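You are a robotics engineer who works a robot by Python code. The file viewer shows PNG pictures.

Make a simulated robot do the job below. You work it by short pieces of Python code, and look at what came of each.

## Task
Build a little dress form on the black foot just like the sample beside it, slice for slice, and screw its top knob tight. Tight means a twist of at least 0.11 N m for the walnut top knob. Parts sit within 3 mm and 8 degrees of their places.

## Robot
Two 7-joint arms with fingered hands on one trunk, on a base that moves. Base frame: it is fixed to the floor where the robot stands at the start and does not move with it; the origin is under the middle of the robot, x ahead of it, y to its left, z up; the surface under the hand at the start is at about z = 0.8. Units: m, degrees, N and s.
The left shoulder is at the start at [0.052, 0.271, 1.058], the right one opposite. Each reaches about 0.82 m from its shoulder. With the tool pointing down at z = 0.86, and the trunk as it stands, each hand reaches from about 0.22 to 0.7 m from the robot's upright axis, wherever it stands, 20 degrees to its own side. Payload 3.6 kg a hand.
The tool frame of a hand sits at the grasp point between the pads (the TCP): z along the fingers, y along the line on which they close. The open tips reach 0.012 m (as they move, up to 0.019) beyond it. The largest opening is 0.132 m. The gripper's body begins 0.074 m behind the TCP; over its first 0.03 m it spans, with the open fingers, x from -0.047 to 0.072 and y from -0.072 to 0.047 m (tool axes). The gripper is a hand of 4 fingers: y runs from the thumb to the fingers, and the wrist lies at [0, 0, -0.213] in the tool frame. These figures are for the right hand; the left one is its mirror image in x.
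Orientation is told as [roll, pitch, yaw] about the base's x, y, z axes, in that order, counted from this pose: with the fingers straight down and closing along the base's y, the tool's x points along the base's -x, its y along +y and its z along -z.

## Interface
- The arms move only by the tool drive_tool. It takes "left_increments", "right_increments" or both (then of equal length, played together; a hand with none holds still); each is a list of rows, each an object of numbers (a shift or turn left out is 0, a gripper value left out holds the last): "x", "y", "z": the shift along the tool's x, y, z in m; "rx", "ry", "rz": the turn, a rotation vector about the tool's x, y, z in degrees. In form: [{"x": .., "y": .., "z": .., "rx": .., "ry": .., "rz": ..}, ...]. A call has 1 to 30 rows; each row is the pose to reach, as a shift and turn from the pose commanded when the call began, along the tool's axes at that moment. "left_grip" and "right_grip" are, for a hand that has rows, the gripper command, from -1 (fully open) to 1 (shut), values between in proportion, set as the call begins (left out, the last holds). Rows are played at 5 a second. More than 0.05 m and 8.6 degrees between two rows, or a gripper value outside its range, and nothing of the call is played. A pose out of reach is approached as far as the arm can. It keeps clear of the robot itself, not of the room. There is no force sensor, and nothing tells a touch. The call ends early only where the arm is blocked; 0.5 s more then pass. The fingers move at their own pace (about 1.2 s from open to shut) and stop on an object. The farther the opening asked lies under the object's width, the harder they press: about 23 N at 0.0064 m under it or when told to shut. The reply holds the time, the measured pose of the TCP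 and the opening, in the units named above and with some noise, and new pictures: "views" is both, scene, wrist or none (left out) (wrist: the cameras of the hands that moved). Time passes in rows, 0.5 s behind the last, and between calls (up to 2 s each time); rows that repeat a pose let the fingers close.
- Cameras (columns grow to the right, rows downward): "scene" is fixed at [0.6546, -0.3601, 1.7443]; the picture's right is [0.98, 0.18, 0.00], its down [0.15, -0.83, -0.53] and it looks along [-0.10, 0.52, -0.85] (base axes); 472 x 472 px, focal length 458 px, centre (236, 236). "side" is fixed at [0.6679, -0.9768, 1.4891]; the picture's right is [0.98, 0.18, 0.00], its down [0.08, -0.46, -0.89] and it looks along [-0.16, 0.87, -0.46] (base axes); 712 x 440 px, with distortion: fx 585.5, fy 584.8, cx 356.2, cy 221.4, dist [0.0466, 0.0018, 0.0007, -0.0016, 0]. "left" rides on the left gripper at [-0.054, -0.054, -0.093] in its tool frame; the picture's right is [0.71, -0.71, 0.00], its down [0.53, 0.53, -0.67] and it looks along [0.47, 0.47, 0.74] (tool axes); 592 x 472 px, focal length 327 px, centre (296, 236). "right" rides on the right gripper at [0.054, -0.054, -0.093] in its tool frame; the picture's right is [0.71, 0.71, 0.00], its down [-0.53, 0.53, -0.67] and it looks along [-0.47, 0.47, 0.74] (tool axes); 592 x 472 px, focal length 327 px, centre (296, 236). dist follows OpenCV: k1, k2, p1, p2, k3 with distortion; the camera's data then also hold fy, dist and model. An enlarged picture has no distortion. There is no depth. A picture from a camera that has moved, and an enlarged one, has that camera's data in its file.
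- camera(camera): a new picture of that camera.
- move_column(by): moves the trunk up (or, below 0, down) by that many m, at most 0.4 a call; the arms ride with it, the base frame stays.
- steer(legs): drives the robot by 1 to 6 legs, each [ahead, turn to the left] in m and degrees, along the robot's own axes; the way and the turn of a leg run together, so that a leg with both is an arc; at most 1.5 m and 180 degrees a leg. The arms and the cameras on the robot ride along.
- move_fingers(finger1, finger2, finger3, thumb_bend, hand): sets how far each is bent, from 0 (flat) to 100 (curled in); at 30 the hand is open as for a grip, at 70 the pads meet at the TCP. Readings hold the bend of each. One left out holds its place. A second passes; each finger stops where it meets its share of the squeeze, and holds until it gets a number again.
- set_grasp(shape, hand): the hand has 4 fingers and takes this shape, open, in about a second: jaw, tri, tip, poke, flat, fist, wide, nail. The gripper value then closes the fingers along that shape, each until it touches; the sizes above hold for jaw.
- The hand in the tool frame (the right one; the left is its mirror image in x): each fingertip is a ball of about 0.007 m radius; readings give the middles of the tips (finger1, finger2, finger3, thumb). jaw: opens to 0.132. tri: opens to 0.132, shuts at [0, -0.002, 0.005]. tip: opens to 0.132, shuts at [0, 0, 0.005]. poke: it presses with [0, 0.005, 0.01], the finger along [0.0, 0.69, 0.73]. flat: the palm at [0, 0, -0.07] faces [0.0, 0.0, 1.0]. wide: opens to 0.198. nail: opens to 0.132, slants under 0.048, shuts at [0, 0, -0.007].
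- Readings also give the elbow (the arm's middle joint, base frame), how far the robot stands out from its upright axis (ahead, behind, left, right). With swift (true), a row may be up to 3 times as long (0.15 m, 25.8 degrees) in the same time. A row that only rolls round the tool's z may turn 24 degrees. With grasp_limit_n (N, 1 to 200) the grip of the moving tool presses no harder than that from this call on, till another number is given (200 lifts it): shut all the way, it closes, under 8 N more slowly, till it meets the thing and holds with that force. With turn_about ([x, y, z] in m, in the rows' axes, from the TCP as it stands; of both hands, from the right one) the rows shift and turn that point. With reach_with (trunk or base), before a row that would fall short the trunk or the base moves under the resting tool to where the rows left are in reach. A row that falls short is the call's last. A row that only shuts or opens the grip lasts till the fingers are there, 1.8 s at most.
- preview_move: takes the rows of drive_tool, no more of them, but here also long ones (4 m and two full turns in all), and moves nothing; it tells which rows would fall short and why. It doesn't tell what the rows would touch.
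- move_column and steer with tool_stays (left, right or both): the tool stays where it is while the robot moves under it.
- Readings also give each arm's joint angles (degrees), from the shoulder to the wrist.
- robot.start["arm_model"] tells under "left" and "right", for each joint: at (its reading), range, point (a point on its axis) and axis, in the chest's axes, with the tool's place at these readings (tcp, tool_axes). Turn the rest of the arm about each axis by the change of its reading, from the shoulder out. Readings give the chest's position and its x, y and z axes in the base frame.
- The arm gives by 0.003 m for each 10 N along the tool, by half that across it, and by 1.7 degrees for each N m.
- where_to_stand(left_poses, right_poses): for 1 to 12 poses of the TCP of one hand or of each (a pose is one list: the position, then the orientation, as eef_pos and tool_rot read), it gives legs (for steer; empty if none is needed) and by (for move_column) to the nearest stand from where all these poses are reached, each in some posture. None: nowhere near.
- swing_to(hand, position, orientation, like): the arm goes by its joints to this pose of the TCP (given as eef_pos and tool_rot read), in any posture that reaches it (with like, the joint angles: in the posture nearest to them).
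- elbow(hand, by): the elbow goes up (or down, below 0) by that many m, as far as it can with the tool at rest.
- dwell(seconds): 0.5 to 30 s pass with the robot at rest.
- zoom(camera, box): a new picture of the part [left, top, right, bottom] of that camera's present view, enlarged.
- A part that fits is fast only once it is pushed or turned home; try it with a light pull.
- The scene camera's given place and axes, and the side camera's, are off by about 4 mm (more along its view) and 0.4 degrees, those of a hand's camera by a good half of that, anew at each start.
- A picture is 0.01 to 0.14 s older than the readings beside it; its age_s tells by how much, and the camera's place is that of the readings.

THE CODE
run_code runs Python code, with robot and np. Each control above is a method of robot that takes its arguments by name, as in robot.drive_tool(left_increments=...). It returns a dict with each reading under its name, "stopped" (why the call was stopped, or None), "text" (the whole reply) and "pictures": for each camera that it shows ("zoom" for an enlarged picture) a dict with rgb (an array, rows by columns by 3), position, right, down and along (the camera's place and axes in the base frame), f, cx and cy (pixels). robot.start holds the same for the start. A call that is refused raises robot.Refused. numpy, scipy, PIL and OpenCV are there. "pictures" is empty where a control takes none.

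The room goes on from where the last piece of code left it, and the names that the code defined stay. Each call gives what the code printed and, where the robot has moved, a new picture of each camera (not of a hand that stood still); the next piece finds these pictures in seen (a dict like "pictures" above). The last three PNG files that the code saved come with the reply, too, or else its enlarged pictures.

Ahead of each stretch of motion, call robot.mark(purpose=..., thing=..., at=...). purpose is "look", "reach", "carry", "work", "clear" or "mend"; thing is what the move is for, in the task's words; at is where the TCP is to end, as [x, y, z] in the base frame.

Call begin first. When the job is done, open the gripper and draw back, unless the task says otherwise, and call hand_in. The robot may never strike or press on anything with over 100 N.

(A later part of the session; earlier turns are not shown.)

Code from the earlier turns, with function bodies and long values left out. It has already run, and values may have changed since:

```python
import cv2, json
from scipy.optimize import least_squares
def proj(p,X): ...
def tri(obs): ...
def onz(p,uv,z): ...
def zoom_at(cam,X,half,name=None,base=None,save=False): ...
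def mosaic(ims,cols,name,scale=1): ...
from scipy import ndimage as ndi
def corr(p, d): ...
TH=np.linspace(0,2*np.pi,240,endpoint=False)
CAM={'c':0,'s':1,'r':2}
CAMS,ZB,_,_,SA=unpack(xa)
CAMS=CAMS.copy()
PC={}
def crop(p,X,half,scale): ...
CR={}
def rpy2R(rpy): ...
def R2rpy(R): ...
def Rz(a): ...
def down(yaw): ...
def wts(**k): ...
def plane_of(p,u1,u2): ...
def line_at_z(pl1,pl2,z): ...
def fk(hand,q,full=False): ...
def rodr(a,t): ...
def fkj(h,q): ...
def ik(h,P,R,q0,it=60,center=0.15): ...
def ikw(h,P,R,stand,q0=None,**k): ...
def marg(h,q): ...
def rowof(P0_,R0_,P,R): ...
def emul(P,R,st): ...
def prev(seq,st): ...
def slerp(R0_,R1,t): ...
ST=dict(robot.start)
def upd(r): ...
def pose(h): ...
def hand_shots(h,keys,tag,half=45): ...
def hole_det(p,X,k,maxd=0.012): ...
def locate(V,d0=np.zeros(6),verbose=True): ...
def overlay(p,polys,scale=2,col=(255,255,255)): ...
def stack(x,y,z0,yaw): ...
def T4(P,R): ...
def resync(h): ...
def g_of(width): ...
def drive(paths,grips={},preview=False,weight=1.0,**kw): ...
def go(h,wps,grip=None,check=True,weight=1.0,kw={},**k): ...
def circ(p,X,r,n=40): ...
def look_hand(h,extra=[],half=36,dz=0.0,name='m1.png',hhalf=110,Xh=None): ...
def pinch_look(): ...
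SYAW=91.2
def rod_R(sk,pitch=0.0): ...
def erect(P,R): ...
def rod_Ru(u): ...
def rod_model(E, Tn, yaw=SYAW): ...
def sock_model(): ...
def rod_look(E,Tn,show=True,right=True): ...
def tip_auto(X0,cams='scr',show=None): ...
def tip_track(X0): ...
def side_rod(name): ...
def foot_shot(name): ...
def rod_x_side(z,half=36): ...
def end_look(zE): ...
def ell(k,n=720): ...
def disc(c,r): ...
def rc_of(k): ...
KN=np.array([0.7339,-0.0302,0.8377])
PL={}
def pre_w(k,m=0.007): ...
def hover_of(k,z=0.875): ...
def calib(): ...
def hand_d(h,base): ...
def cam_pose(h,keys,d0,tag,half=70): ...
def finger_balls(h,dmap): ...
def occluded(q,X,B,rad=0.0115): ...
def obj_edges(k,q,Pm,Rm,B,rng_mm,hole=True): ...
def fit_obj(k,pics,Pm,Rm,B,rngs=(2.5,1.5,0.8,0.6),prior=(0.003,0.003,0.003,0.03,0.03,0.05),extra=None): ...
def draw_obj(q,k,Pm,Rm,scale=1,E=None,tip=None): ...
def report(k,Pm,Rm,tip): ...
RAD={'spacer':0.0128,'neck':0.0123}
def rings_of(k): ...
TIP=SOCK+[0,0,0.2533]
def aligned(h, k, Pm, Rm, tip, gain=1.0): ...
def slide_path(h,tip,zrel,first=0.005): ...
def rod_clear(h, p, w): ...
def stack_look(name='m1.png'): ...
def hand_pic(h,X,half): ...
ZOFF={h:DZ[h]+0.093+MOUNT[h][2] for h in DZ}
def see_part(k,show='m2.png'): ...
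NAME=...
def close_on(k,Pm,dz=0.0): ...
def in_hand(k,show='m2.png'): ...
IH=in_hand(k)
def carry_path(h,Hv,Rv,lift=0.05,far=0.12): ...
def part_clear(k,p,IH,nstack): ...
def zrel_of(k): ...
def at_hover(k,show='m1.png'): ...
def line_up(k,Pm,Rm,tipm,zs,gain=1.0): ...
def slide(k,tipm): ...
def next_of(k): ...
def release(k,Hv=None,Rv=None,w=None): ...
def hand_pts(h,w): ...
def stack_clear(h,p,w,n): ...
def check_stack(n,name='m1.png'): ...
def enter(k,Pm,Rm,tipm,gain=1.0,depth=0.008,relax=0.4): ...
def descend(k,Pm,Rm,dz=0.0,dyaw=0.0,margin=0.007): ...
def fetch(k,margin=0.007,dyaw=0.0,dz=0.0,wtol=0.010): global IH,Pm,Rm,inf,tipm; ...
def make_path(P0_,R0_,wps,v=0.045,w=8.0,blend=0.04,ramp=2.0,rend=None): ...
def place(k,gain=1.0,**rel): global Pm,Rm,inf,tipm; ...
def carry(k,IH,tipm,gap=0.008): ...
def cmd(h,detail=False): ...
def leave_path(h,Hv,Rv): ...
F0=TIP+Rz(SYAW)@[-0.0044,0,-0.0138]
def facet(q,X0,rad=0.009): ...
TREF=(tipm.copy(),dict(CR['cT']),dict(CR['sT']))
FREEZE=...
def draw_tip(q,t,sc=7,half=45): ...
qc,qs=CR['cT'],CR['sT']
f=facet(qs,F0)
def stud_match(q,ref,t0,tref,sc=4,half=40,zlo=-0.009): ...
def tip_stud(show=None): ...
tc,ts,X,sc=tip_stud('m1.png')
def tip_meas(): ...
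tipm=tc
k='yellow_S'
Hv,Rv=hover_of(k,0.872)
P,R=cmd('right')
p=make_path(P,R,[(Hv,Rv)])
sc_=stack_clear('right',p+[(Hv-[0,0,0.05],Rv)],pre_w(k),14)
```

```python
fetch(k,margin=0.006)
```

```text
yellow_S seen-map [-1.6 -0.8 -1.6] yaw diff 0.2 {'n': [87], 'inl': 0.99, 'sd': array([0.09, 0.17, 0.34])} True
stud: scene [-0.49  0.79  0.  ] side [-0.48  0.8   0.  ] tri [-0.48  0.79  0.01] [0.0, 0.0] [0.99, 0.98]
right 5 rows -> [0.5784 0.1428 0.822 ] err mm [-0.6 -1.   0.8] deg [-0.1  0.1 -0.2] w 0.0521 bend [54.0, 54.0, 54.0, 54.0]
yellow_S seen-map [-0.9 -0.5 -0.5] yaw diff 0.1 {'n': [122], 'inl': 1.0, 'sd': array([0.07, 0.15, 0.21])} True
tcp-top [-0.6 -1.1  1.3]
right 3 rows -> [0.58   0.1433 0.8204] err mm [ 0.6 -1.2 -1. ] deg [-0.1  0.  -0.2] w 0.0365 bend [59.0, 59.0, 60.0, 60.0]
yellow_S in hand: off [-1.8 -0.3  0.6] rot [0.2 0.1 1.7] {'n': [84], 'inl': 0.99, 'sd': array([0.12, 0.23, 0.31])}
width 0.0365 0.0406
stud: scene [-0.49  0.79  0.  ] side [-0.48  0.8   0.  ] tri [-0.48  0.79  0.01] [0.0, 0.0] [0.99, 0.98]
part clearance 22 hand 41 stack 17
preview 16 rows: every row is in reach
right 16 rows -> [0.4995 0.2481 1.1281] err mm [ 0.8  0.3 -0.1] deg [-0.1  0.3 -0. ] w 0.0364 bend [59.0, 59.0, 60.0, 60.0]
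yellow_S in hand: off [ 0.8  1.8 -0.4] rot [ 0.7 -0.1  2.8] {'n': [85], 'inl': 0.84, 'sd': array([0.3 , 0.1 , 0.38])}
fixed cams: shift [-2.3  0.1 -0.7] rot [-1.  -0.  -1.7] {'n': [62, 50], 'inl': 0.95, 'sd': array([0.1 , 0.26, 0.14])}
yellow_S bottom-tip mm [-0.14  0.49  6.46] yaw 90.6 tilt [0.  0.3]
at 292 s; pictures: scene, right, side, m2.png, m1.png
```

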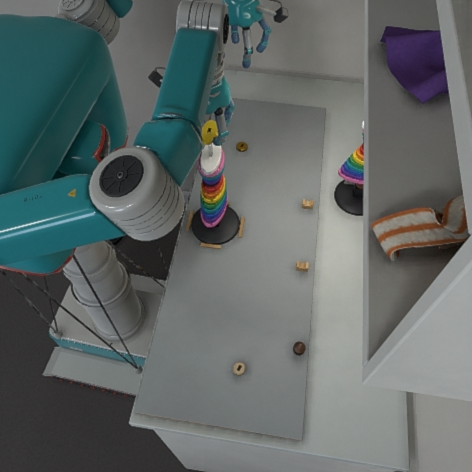

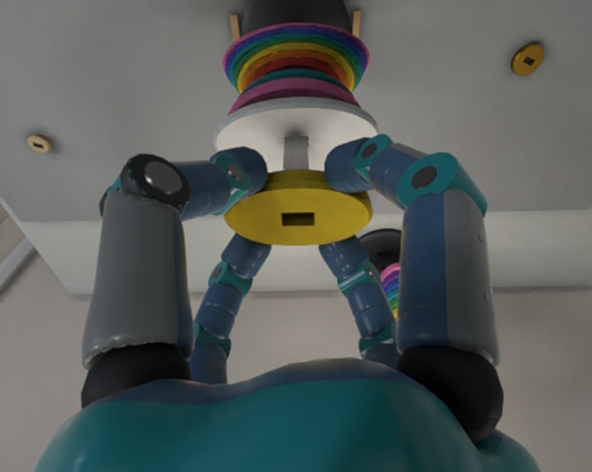

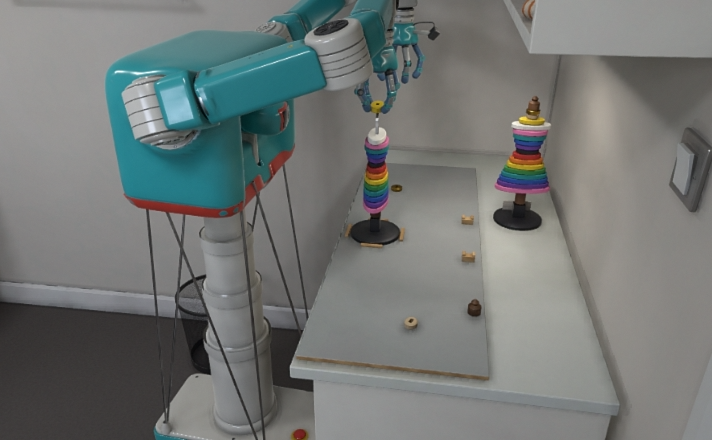

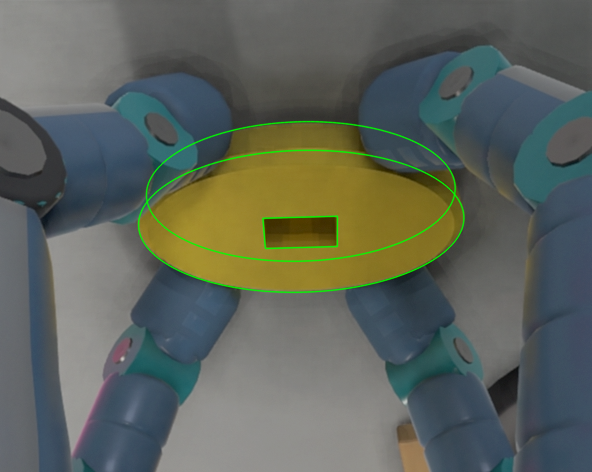

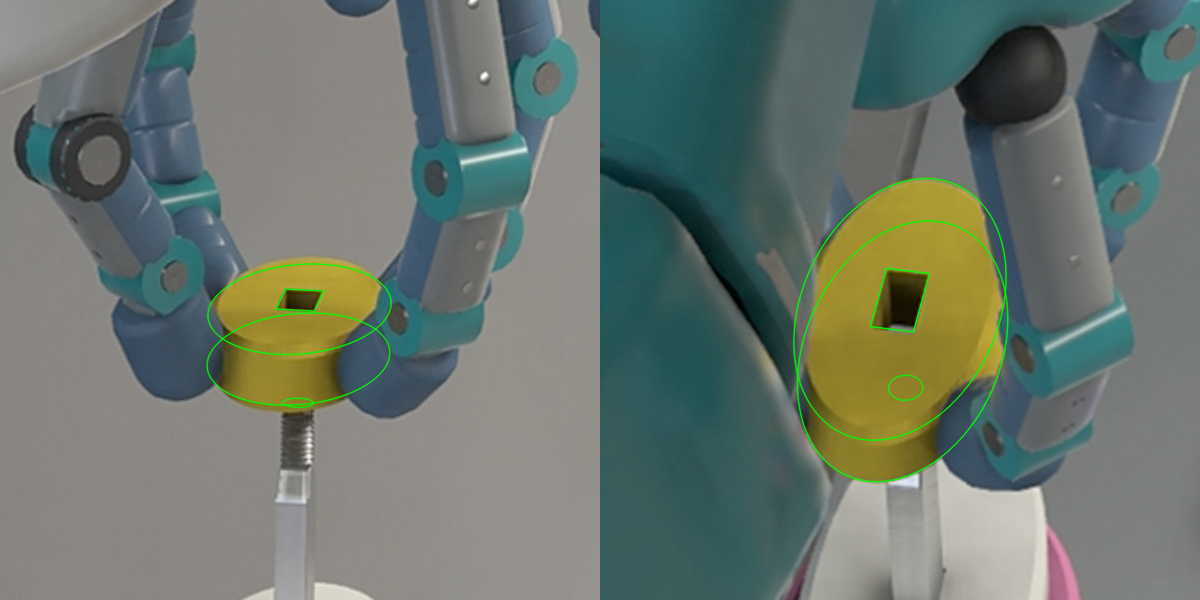

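```python
X=PC['neck'][:3];qn=corr(zoom_at('scene',X,39),CAMS[0]);qn2=corr(zoom_at('side',X,36),CAMS[1])
qk=corr(zoom_at('scene',KN,39),CAMS[0]);qk2=corr(zoom_at('side',KN,36),CAMS[1]);CR['ck']=qk;CR['sk']=qk2
Rn=Rz(np.degrees(PC['neck'][3]))
mosaic([draw_obj(crop(qn,X,60,4),'neck',X,Rn),draw_obj(crop(qn2,X,80,3),'neck',X,Rn),crop(qk,KN-[0,0,0.015],80,3)['rgb'],crop(qk2,KN-[0,0,0.015],80,3)['rgb']],4,'m1.png')
print(RAD,KN)
```

```text
{'spacer': 0.0128, 'neck': 0.0123} [ 0.7339 -0.0302  0.8377]
at 292 s; pictures: m1.png
```

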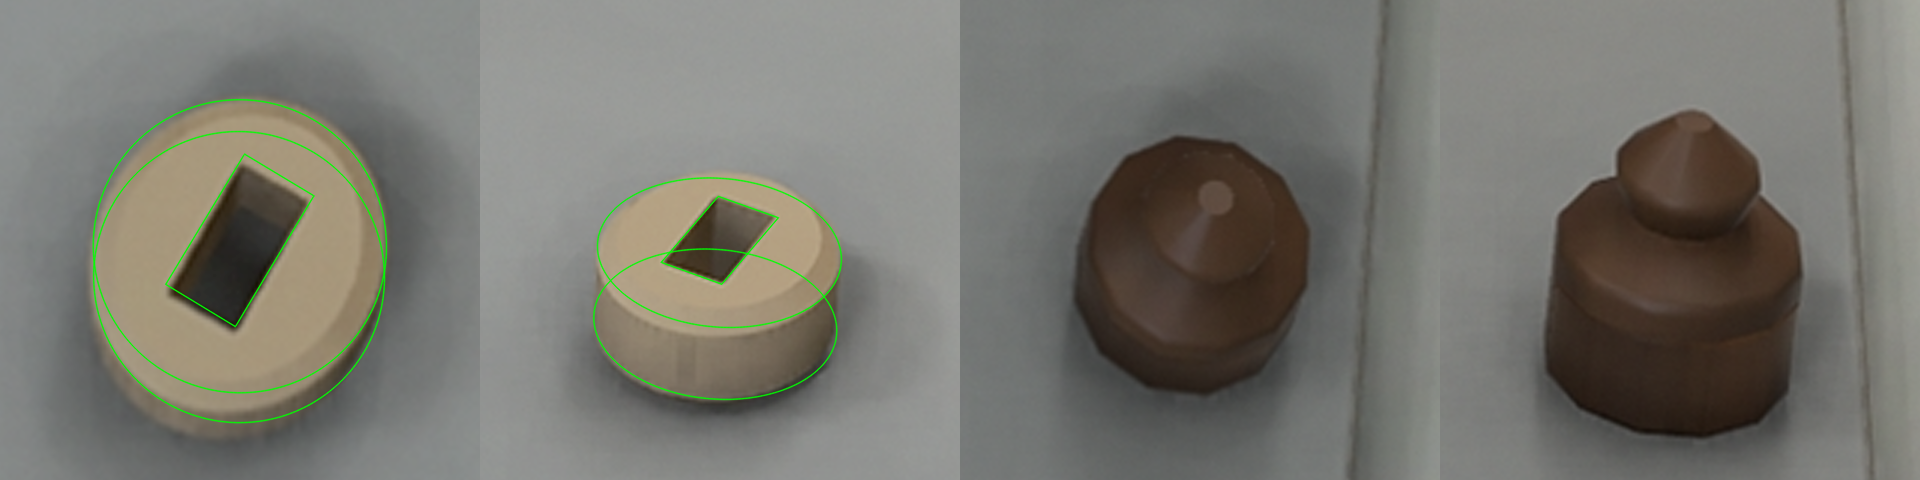

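```python
place(k)
```

```text
enter shift [ 0.4 -0.4 -6.5]
right 6 rows -> [0.5004 0.2477 1.1134] err mm [ 1.  -0.1  0.2] deg [-0.2 -0.1  0.1] w 0.0364 bend [59.0, 59.0, 60.0, 60.0]
yellow_S in hand: off [ 0.7  1.8 -0.8] rot [ 0.7 -0.   2.3] {'n': [85], 'inl': 0.85, 'sd': array([0.32, 0.1 , 0.41])}
fixed cams: shift [-2.6 -0.3  0.3] rot [-1.  -0.1 -1. ] {'n': [62, 50], 'inl': 0.99, 'sd': array([0.1 , 0.24, 0.14])}
yellow_S bottom-tip mm [ 0.44 -0.33 -7.51] yaw 91.2 tilt [-0.3  0.3]
right 6 rows -> [0.5028 0.2463 1.0784] err mm [ 2.9 -0.7 -0.4] deg [-0.2 -0.1  0.1] w 0.0359 bend [59.0, 59.0, 60.0, 60.0]
yellow_S in hand: off [0.2 1.8 0.1] rot [ 0.8 -1.5  1.5] {'n': [77], 'inl': 0.84, 'sd': array([0.26, 0.12, 0.34])}
slide ok True -0.4 -0.1
rod clearance 17 stack 55
preview 18 rows: every row is in reach
right 18 rows -> [ 0.6182 -0.0934  0.8826] err mm [-0.3 -1.7 -2.4] deg [0.1 0.  0.2] w 0.0564 bend [53.0, 53.0, 53.0, 53.0]
stud: scene [0.6  0.99 0.  ] side [0.66 1.02 0.  ] tri [0.63 0.97 0.02] [0.0, 0.0] [0.99, 0.97]
top of stack yellow_S off [ 0.5 -1.1 -1.6] yaw -0.4 tilt [-0.   0.7] inl 0.97
at 299 s; pictures: scene, right, side, m2.png, m1.png
```

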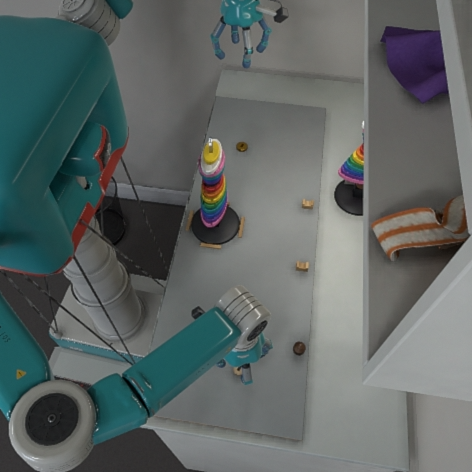

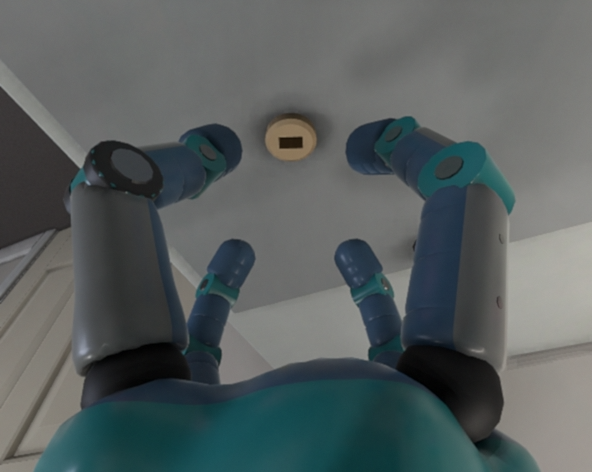

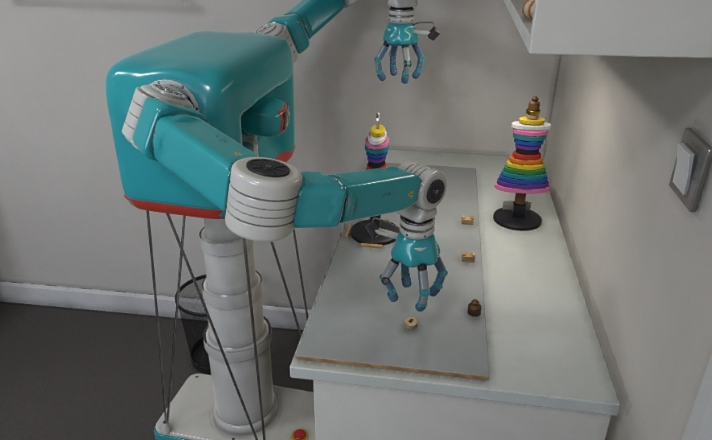

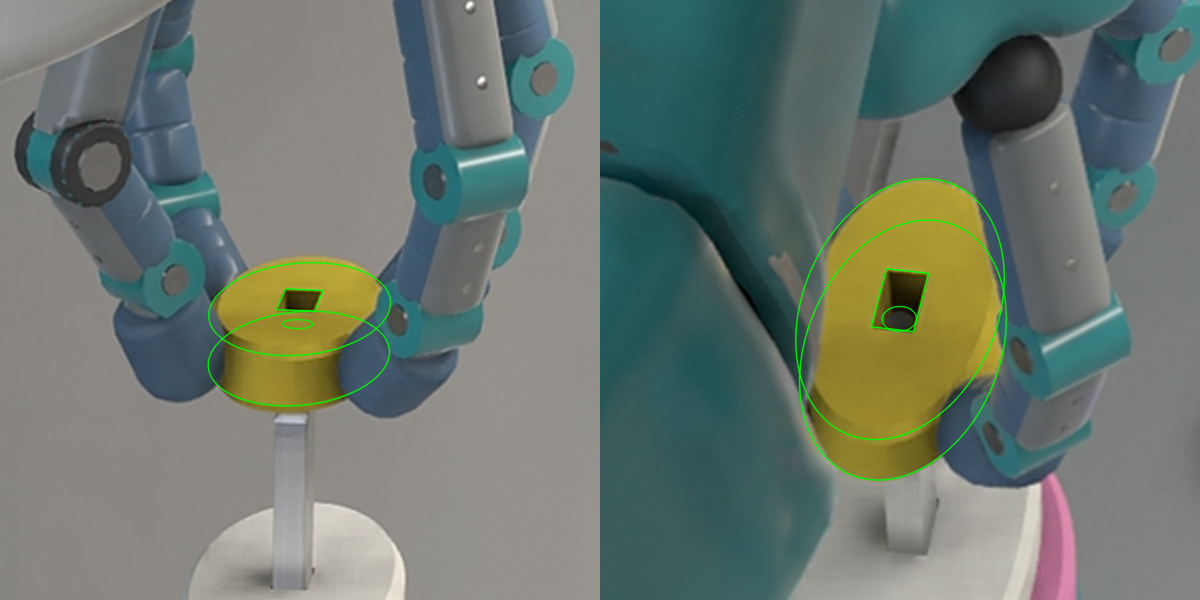

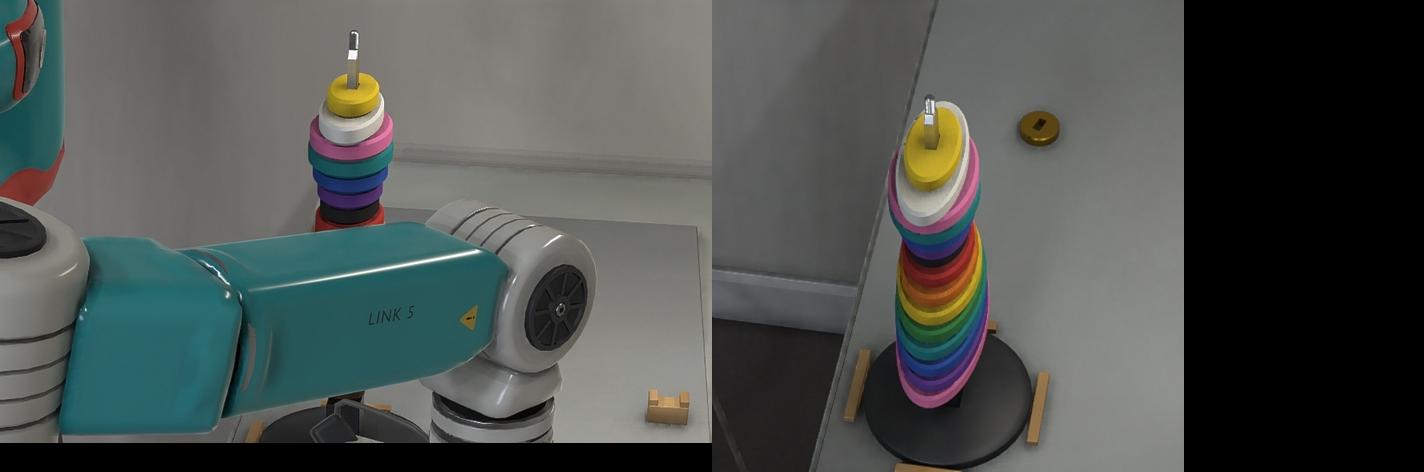

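```python
k='neck';fetch(k)
```

```text
neck seen-map [-1.4 -1.7 -0.4] yaw diff 0.3 {'n': [106], 'inl': 0.65, 'sd': array([0.34, 0.16, 0.76])} True
Traceback (most recent call last):
  File "code110", line 1, in <module>
    k='neck';fetch(k)
             ~~~~~^^^
  File "code79", line 6, in fetch
    assert inf['inl']>0.8 and sum(inf['n'])>30
           ^^^^^^^^^^^^^^^^^^^^^^^^^^^^^^^^^^^
AssertionError
at 299 s; pictures: m2.png
```

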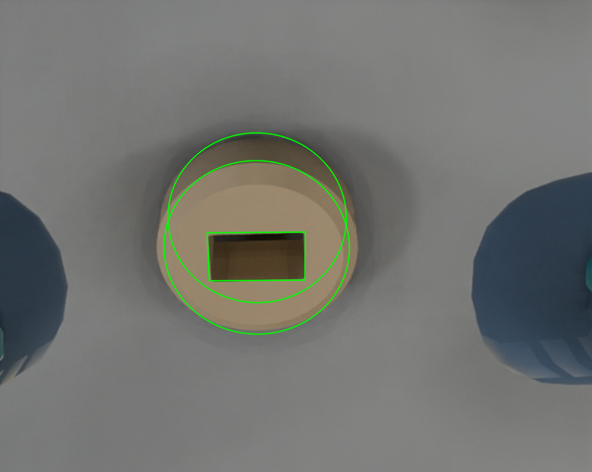

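```python
def rings_of(k):
    if k=='spacer': a=b=RAD[k];t=0.040;c=0.004
    else: a,b=PC[k][4:6];t=0.009 if k=='brass' else 0.012;c=0.0015
    return np.concatenate([np.stack([(a-d)*np.cos(TH),(b-d)*np.sin(TH),np.full_like(TH,z)],-1) for d,z in((c,0),(0,-c),(0,c-t),(c,-t))]),t
X=PC['neck'][:3].copy();Rn=Rz(np.degrees(PC['neck'][3]));Xh=X-[0,0,ZOFF['right']]
qh,Rh=hand_pic('right',Xh,60);Bf=finger_balls('right',np.zeros(3));res=[]
for a in (0.0128,0.0131,0.0134,0.0137):
    for b in (0.0114,0.0117,0.012,0.0123):
        PC['neck'][4:6]=a,b
        P1,R1,i1=fit_obj('neck',[qn,qn2],X,Rn,np.array([[0,0,9.]]),rngs=(1.5,0.8,0.5))
        P2,R2,i2=fit_obj('neck',[qh],Xh+[-0.0014,-0.0017,0],Rn,Bf,rngs=(1.5,0.8,0.5),prior=(0.005,0.005,0.001,0.003,0.003,0.02))
        res.append((i1['inl']+i2['inl'],a,b,i1['inl'],i2['inl'],((P1-X)*1000).round(1),((P2-Xh)*1000).round(1)))
res.sort(key=lambda r:-r[0])
for r in res[:6]: print(r)
PC['neck'][4:6]=res[0][1:3];Pm,Rm,inf=see_part('neck')
```

```text
(1.96, 0.0134, 0.0117, 0.98, 0.98, array([ 0. , -0.6,  0.7]), array([-0.8, -1.9, -1.6]))
(1.96, 0.0137, 0.0117, 0.97, 0.99, array([ 0.1, -0.5,  0.8]), array([ 0.1, -2.2, -3.5]))
(1.95, 0.0137, 0.012, 0.97, 0.98, array([ 0.1, -0.6,  0.8]), array([ 0.8, -2.5, -5. ]))
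(1.94, 0.0134, 0.0114, 0.95, 0.99, array([-0. , -0.5,  0.5]), array([-1.4, -1.6, -0.1]))
(1.92, 0.0134, 0.012, 0.98, 0.94, array([ 0. , -0.5,  0.7]), array([-0.2, -2.2, -3. ]))
(1.91, 0.0137, 0.0114, 0.96, 0.95, array([ 0. , -0.4,  0.6]), array([-0.5, -2. , -2.2]))
neck seen-map [-0.8 -1.9 -1.6] yaw diff 1.0 {'n': [125], 'inl': 0.98, 'sd': array([0.18, 0.09, 0.4 ])} True
at 299 s; pictures: m2.png
```

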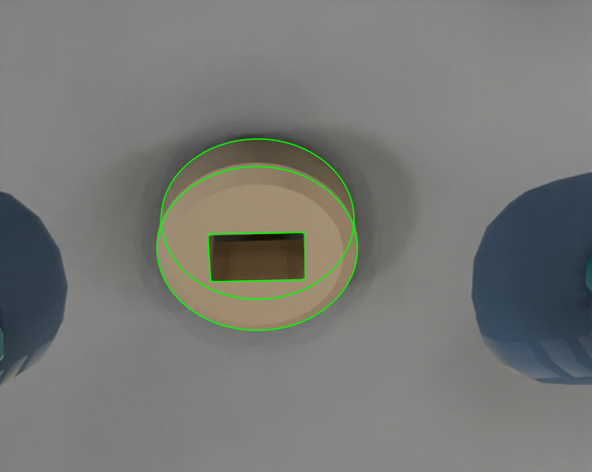

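```python
PC['neck'][:3]+=[0,-0.0006,0.0007];PL['neck']['rc']=0.0198
fetch(k)
```

```text
neck seen-map [-0.8 -1.3 -2.3] yaw diff 1.0 {'n': [125], 'inl': 0.98, 'sd': array([0.18, 0.09, 0.4 ])} True
stud: scene [0.6  0.99 0.  ] side [0.66 1.02 0.  ] tri [0.63 0.97 0.02] [0.0, 0.0] [0.99, 0.97]
right 6 rows -> [ 0.6169 -0.0935  0.8203] err mm [-0.5  0.6 -0.6] deg [ 0.1 -0.1  0.2] w 0.0386 bend [59.0, 59.0, 59.0, 58.0]
neck seen-map [-0.7 -0.  -3. ] yaw diff 0.8 {'n': [117], 'inl': 0.99, 'sd': array([0.21, 0.1 , 0.29])} True
tcp-top [-0.6 -0.2  2.1]
right 1 rows -> [ 0.6168 -0.094   0.8206] err mm [-0.5 -0.1 -0.3] deg [0.1 0.  0.2] w 0.0243 bend [62.0, 62.0, 62.0, 63.0]
neck in hand: off [ 0.7  0.7 -0.9] rot [0.4 0.6 1.6] {'n': [79], 'inl': 0.99, 'sd': array([0.32, 0.16, 0.44])}
width 0.0243 0.0252
stud: scene [0.52 0.97 0.  ] side [0.57 1.   0.  ] tri [0.55 0.95 0.02] [0.0, 0.0] [0.99, 0.97]
part clearance 22 hand 59 stack 52
preview 17 rows: every row is in reach
right 17 rows -> [0.5015 0.2487 1.127 ] err mm [ 1.3 -0.3 -1.7] deg [ 0.   0.  -0.1] w 0.0223 bend [64.0, 64.0, 64.0, 63.0]
neck in hand: off [ 0.4  0.5 -0.4] rot [-0.3  1.2  0.7] {'n': [66], 'inl': 1.0, 'sd': array([0.45, 0.08, 0.56])}
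fixed cams: shift [-0.2 -0.1 -0.2] rot [-0.7 -2.5 -0. ] {'n': [45, 62], 'inl': 0.98, 'sd': array([0.1 , 0.25, 0.15])}
neck bottom-tip mm [ 1.31 -0.96  6.18] yaw 90.2 tilt [-1.3  1.1]
at 306 s; pictures: scene, right, side, m2.png, m1.png
```

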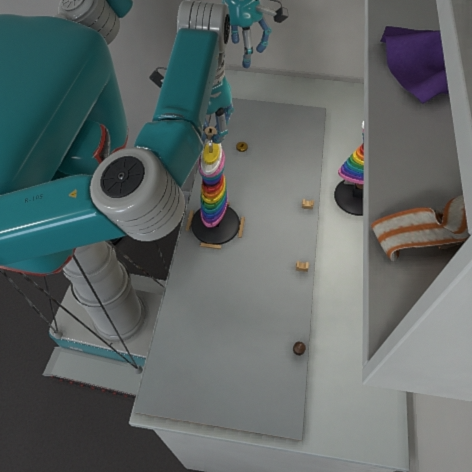

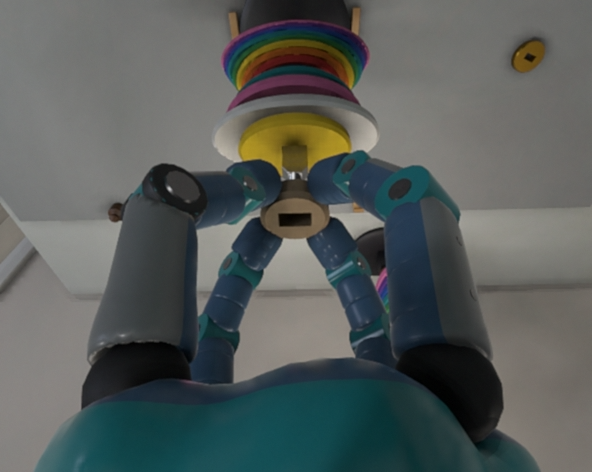

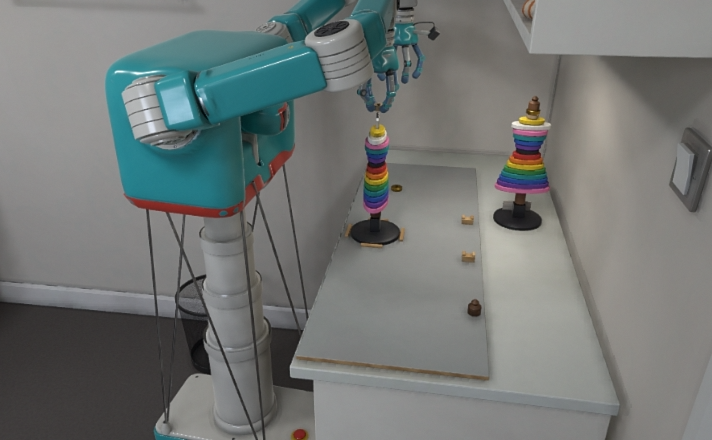

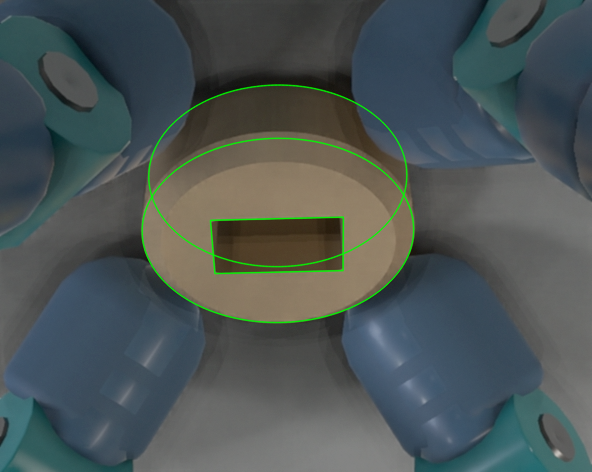

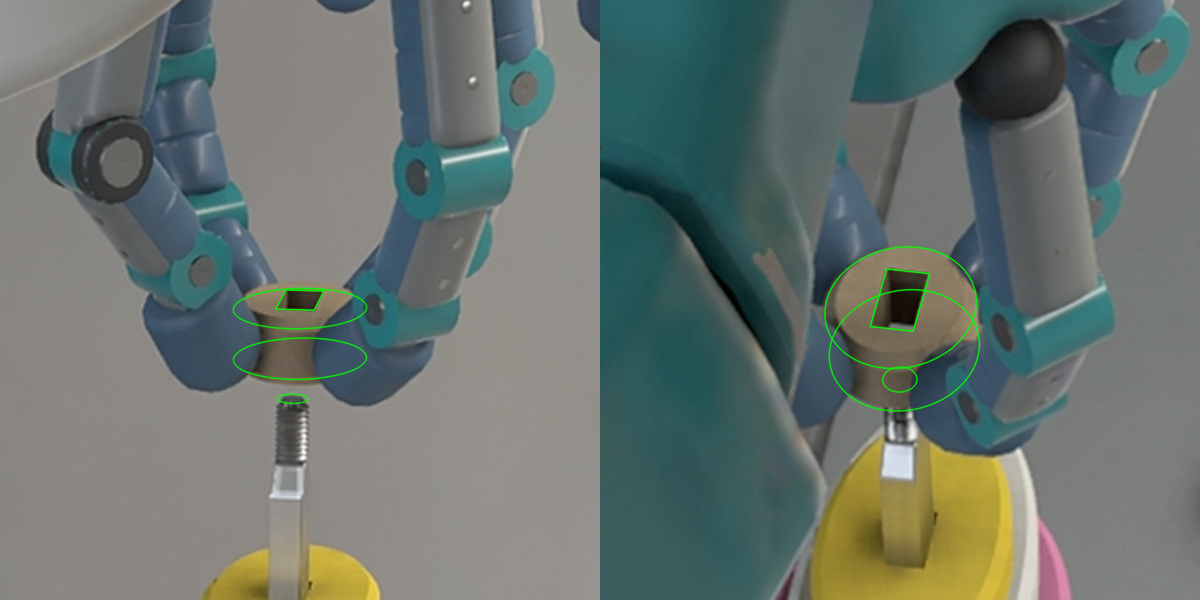

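```python
def knob_pts(prof,n=12):
    a=np.arange(n)*2*np.pi/n
    return [np.stack([r*np.cos(a),r*np.sin(a),np.full(n,z)],-1) for r,z in prof]
def knob_sil(q,P,R,prof,nb,ss=3):
    H,W=q['rgb'].shape[:2];m=np.zeros((H*ss,W*ss),np.uint8)
    rb=knob_pts(prof[:nb]);rf=knob_pts(prof[nb:],24)
    for rs in (rb,rf):
        for a,b in zip(rs[:-1],rs[1:]):
            uv=proj(q,P+np.r_[a,b]@R.T)*ss-0.5
            cv2.fillConvexPoly(m,cv2.convexHull((uv*16).round().astype(np.int32)),255,cv2.LINE_AA,4)
    return cv2.resize(m,(W,H),interpolation=cv2.INTER_AREA)/255.
def brown(q):
    I=q['rgb'].astype(float);return np.clip(((I[...,0]-I[...,2])/(I.sum(-1)+10)-0.04)/0.10,0,1)
kq=[crop(CR['ck'],KN-[0,0,0.015],60,1),crop(CR['sk'],KN-[0,0,0.015],75,1)];km=[brown(q) for q in kq]
def kprof(x): return [(x[0],0),(x[0],x[1]),(x[2],x[3]),(0.004,0.0185),(0.004,0.0185),(x[4],x[5]),(x[4],x[5]+0.0015),(0.002,x[6])]
def f(x):
    P=np.array([KN[0]+x[0],KN[1]+x[1],ZB]);R=Rz(x[2]*3000)
    return np.concatenate([(ndi.gaussian_filter(knob_sil(q,P,R,kprof(x[3:]),4),1)-ndi.gaussian_filter(m,1)).ravel() for q,m in zip(kq,km)])
best=None
for y0 in (0,10,20):
    o=least_squares(f,[0,0,y0/3000,0.014,0.015,0.0125,0.017,0.008,0.024,0.0308],diff_step=None,x_scale=1e-3,jac=lambda x:np.array([(f(x+1e-4*e)-f(x-1e-4*e))/2e-4 for e in np.eye(10)]).T,max_nfev=20)
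    print(round(o.cost,1),(o.x*1000).round(2),o.x[2]*3000)
    if best is None or o.cost<best.cost: best=o
x=best.x;KP=kprof(x[3:]);KB=np.array([KN[0]+x[0],KN[1]+x[1],ZB]);KY=x[2]*3000%30
def draw_knob(q,P,R,col=(0,255,0)): return overlay(q,[P+r@R.T for r in knob_pts(KP[:2])+knob_pts([KP[5],KP[7]],24)],1,col)
mosaic([draw_knob(crop(CR['ck'],KN-[0,0,0.015],80,3.5),KB,Rz(KY)),draw_knob(crop(CR['sk'],KN-[0,0,0.015],80,3.5),KB,Rz(KY))],2,'m1.png');print(KB,KY,np.round(KP,4))
```

```text
83.4 [ 0.01 -0.35 -4.32 12.32 16.15  4.33 20.45  7.13 23.8  30.71] -12.964322500375122
74.8 [-0.03 -0.62  5.93 12.1  16.47 12.73 15.56  7.14 23.96 30.9 ] 17.78715471641915
83.4 [ 0.01 -0.35  5.62 12.32 16.13 -2.13 16.44  7.13 23.79 30.72] 16.862780856469485
[ 0.7339 -0.0308  0.8069] 17.78715471641915 [[0.0121 0.    ]
 [0.0121 0.0165]
 [0.0127 0.0156]
 [0.004  0.0185]
 [0.004  0.0185]
 [0.0071 0.024 ]
 [0.0071 0.0255]
 [0.002  0.0309]]
at 306 s; pictures: m1.png
```

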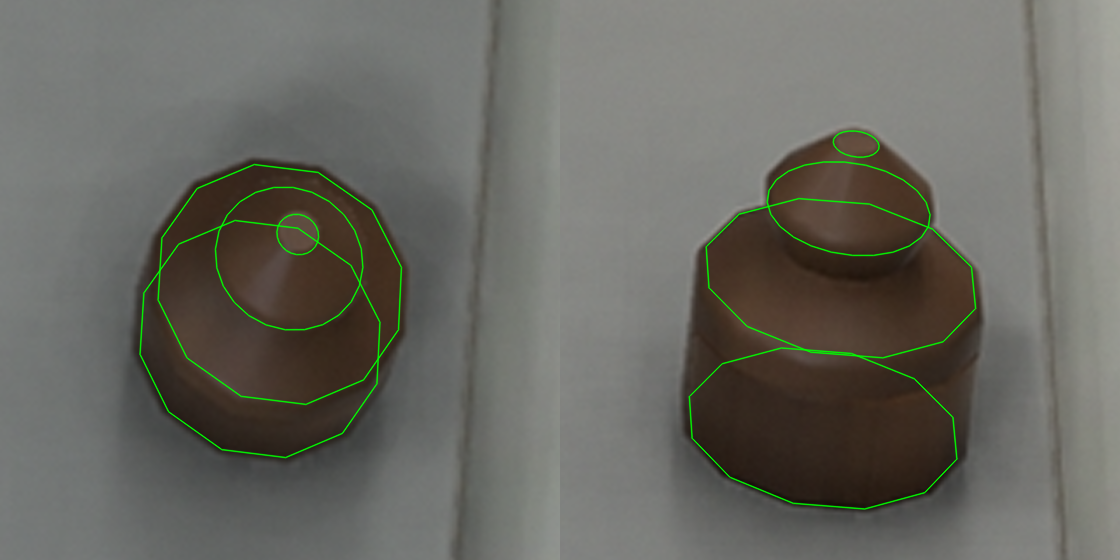

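```python
KYAW=62.8
place(k,Hv=np.r_[KB[:2]+[0.0,0.0],0.895],Rv=down(KYAW),w=0.0244+0.016)
```

```text
enter shift [-0.8  0.9 -6.2]
right 6 rows -> [0.4982 0.2494 1.1145] err mm [-1.7 -0.5  0.1] deg [-0.   0.1  0. ] w 0.0223 bend [64.0, 64.0, 64.0, 63.0]
neck in hand: off [ 0.7  0.6 -0. ] rot [-0.2  0.9  0.9] {'n': [66], 'inl': 1.0, 'sd': array([0.45, 0.08, 0.56])}
fixed cams: shift [ 1.3  0.2 -0.1] rot [-1.2 -2.1 -0. ] {'n': [44, 54], 'inl': 0.95, 'sd': array([0.1 , 0.26, 0.17])}
neck bottom-tip mm [-0.5   0.18 -5.95] yaw 91.1 tilt [-0.1  0.9]
right 4 rows -> [0.4995 0.2474 1.0913] err mm [ 0.2 -1.6  0.5] deg [-0.   0.1  0. ] w 0.0223 bend [64.0, 64.0, 64.0, 63.0]
neck in hand: off [-1.2  0.5  0.8] rot [-0.3 -4.2  0.2] {'n': [62], 'inl': 0.92, 'sd': array([0.61, 0.09, 0.73])}
slide ok True 0.5 -0.7
rod clearance 12 stack 47
preview 21 rows: every row is in reach
right 21 rows -> [ 0.7334 -0.0301  0.8965] err mm [-0.5  0.7  1.5] deg [-0.1  0.  -0. ] w 0.0412 bend [58.0, 58.0, 58.0, 57.0]
stud: scene [-0.36  0.93  0.  ] side [-0.3   0.84  0.  ] tri [-0.34  0.96 -0.03] [0.0, 0.0] [0.99, 0.98]
top of stack neck off [ 0.4 -0.8 -1.5] yaw -0.6 tilt [ 0.8 -0. ] inl 0.88
at 314 s; pictures: scene, right, side, m2.png, m1.png
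```

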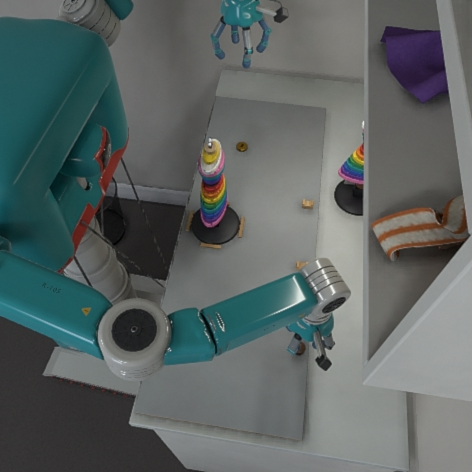

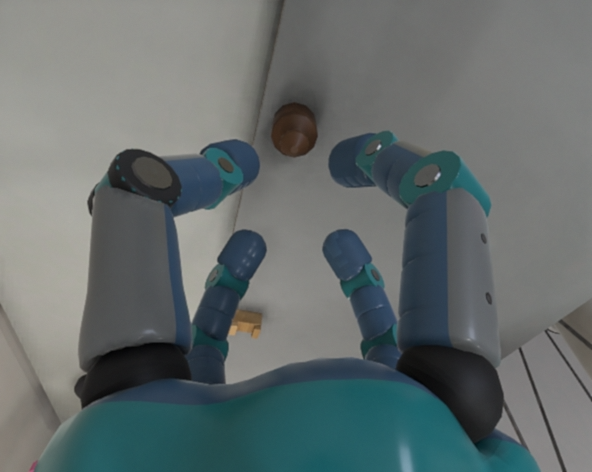

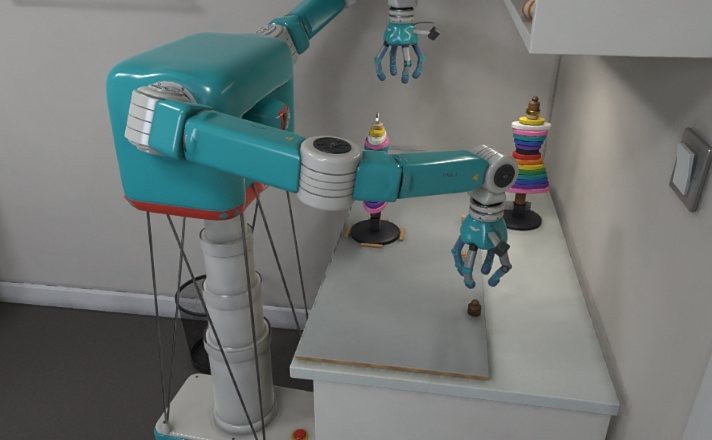

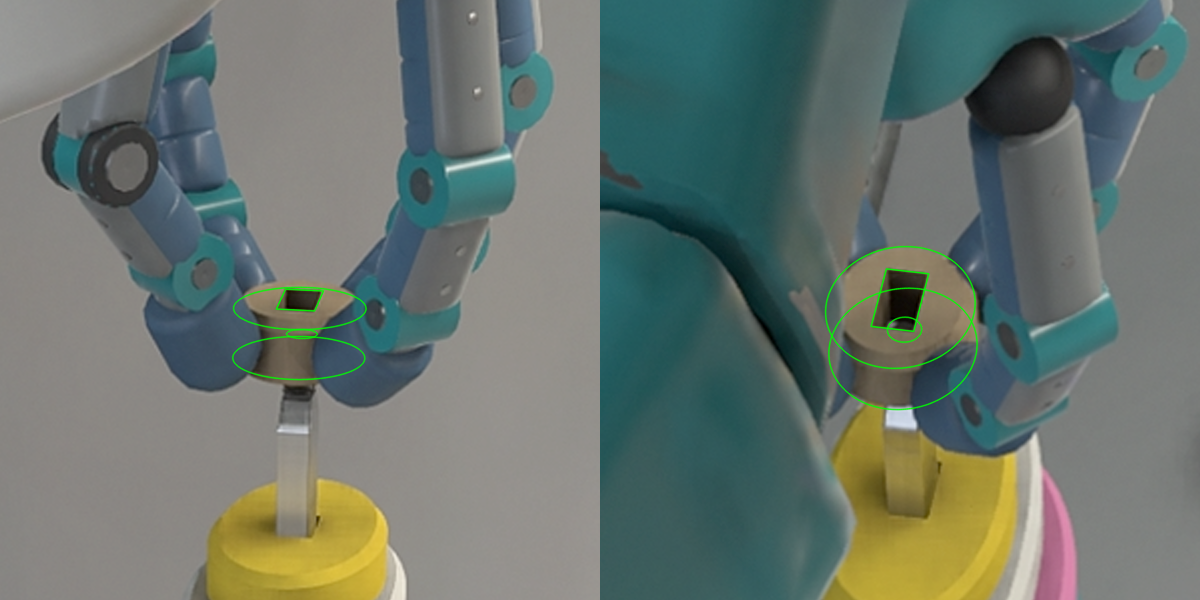

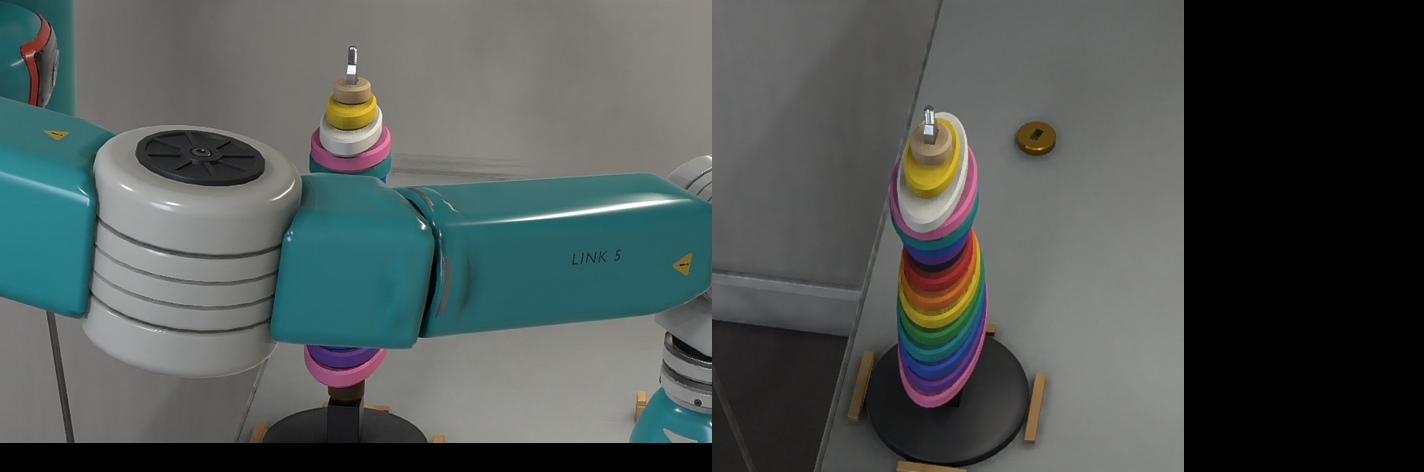

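```python
k='brass';Hv,Rv=hover_of(k,0.872);Hv[:2]+=[-0.003,0.002]
robot.mark(purpose='reach',thing=NAME[k],at=[float(Hv[0]),float(Hv[1]),0.821])
go('left',[(Hv+[0,-0.004,0.08],Rv),(Hv,Rv)],grip=g_of(pre_w(k)),blend=0.03)
Pm,Rm,inf=see_part(k)
```

```text
preview 10 rows: every row is in reach
left 10 rows -> [0.5184 0.5122 0.8713] err mm [-0.8 -0.5 -0.7] deg [-0.1  0.   0.1] w 0.044 bend [57.0, 56.0, 56.0, 56.0]
brass seen-map [-2.8  1.1 -4.4] yaw diff -0.1 {'n': [77], 'inl': 0.71, 'sd': array([0.32, 0.12, 0.76])} False
at 316 s; pictures: scene, left, side, m2.png
```

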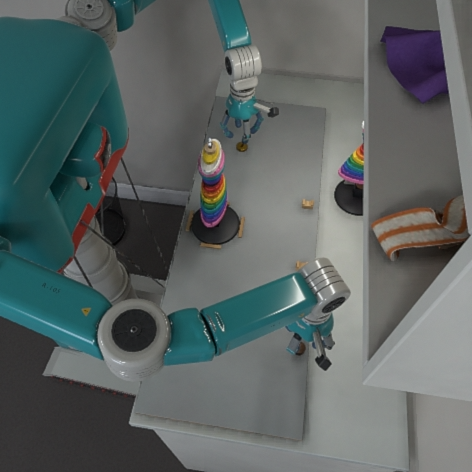

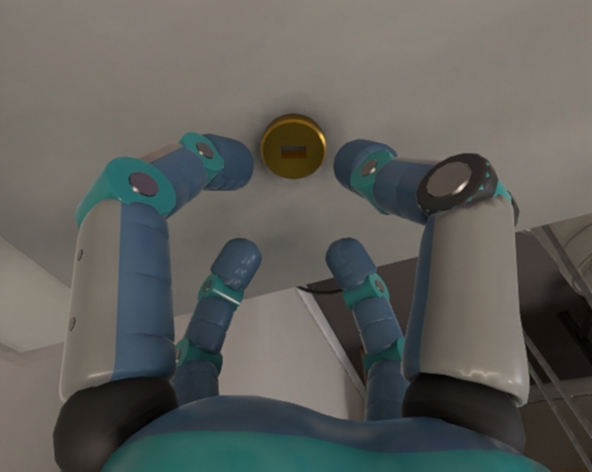

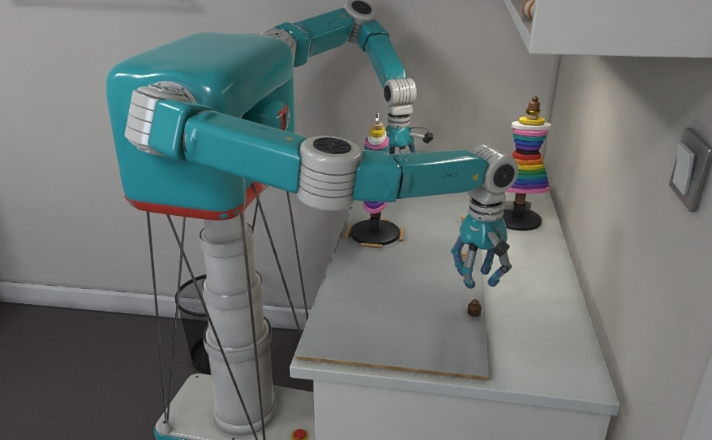

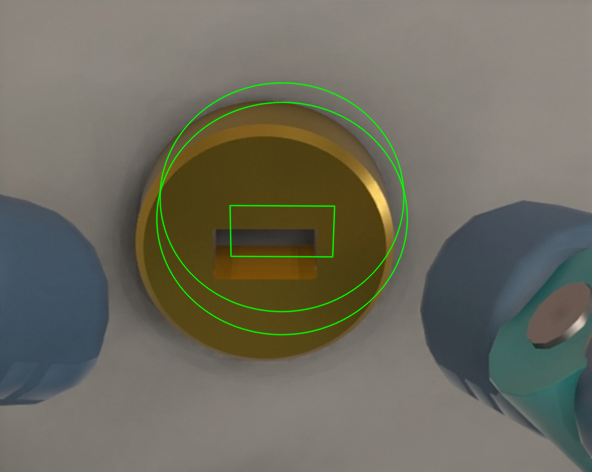

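```python
fit_obj0=fit_obj
def fit_obj(k,pics,Pm,Rm,B,rngs=(2.5,1.5,0.8,0.6),prior=(0.003,0.003,0.003,0.03,0.03,0.05),extra=None):
    if k!='brass' or len(pics)>1: return fit_obj0(k,pics,Pm,Rm,B,rngs,prior)
    best=None
    for dx in(0,-0.0025,0.0025):
        for dy in(0,-0.0025,0.0025):
            try: r=fit_obj0(k,pics,Pm+[dx,dy,0],Rm,B,rngs,prior)
            except Exception: continue
            s=r[2]['inl']**2*sum(r[2]['n'])
            if best is None or s>best[0]: best=(s,r)
    return best[1]
Pm,Rm,inf=see_part(k)
```

```text
brass seen-map [-1.9  3.   1.9] yaw diff -0.0 {'n': [112], 'inl': 0.89, 'sd': array([0.18, 0.09, 0.4 ])} True
at 316 s; pictures: m2.png
```

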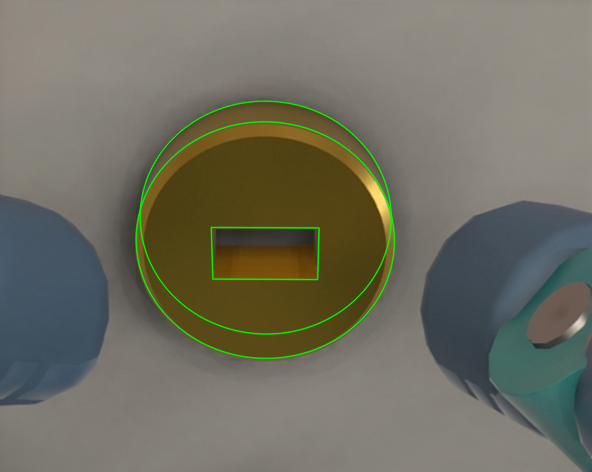

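```python
h='left';dz=-0.0016
descend(k,Pm,Rm,dz=dz);Pm,Rm,inf=see_part(k);d=pose(h)[0]-Pm;print('tcp-top',(d*1000).round(1))
assert inf['inl']>0.75 and np.abs(d[:2]).max()<0.004 and abs(d[2]-(0.0043+dz))<0.003
close_on(k,Pm,dz);IH=in_hand(k);w=ST[h+'_grip_width'];print('width',w,2*PL[k]['rc']-0.0144,IH[0])
assert 0.025<w<0.034 and np.abs(IH[0][:2]).max()<0.004 and IH[2]['inl']>0.7
carry(k,IH,tipm)
Pm,Rm,inf=at_hover(k);report(k,Pm,Rm,tipm)
```

```text
left 5 rows -> [0.5207 0.5134 0.8228] err mm [1.3 0.3 0. ] deg [-0.1  0.   0.1] w 0.044 bend [57.0, 56.0, 56.0, 56.0]
brass seen-map [ 8.  -2.5 -0.1] yaw diff -0.1 {'n': [42], 'inl': 0.81, 'sd': array([0.43, 0.19, 0.61])} True
tcp-top [-8.3  5.9  4.7]
Traceback (most recent call last):
  File "code117", line 3, in <module>
    assert inf['inl']>0.75 and np.abs(d[:2]).max()<0.004 and abs(d[2]-(0.0043+dz))<0.003
           ^^^^^^^^^^^^^^^^^^^^^^^^^^^^^^^^^^^^^^^^^^^^^^^^^^^^^^^^^^^^^^^^^^^^^^^^^^^^^
AssertionError
at 317 s; pictures: scene, left, side, m2.png
```

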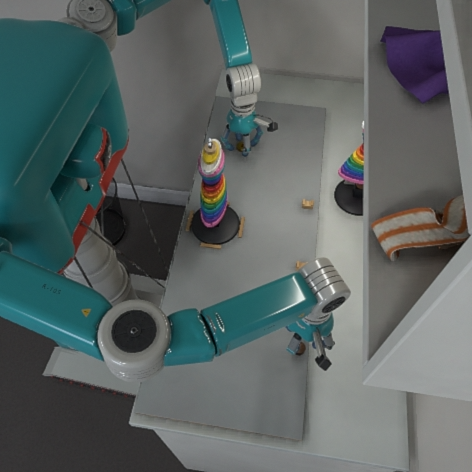

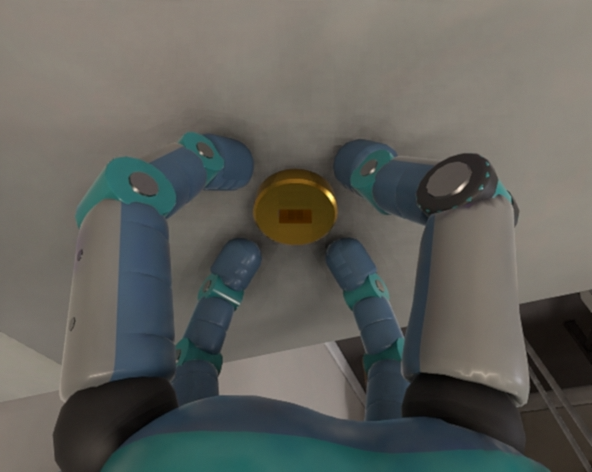

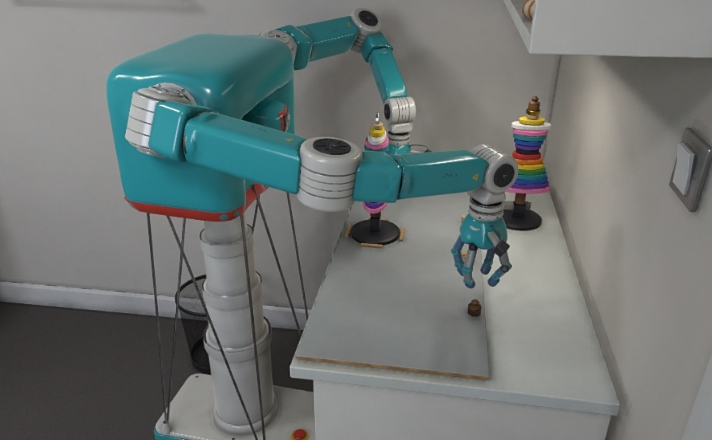

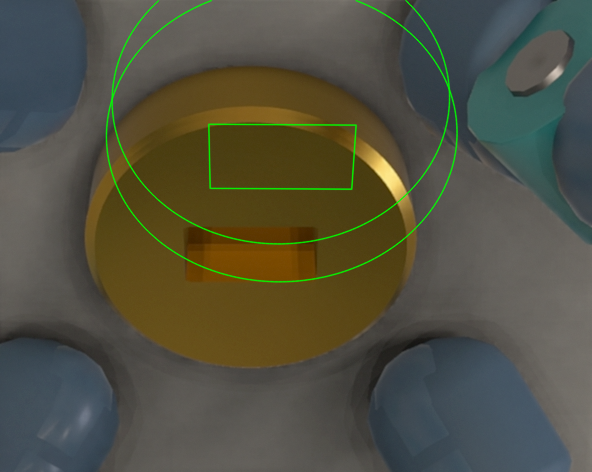

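```python
hole_det0=hole_det
def hole_det(p,X,k,maxd=0.012): return None if k=='brass' else hole_det0(p,X,k,maxd)
PCb=PC['brass'].copy();PC['brass'][:2]+=[-0.002,0.003]
Pm,Rm,inf=see_part(k);d=pose(h)[0]-Pm;print('tcp-top',(d*1000).round(1))
```

```text
brass seen-map [1.4 0.6 1.1] yaw diff 0.0 {'n': [126], 'inl': 0.92, 'sd': array([0.2, 0.1, 0.3])} False
tcp-top [ 0.3 -0.1  3.5]
at 317 s; pictures: m2.png
```

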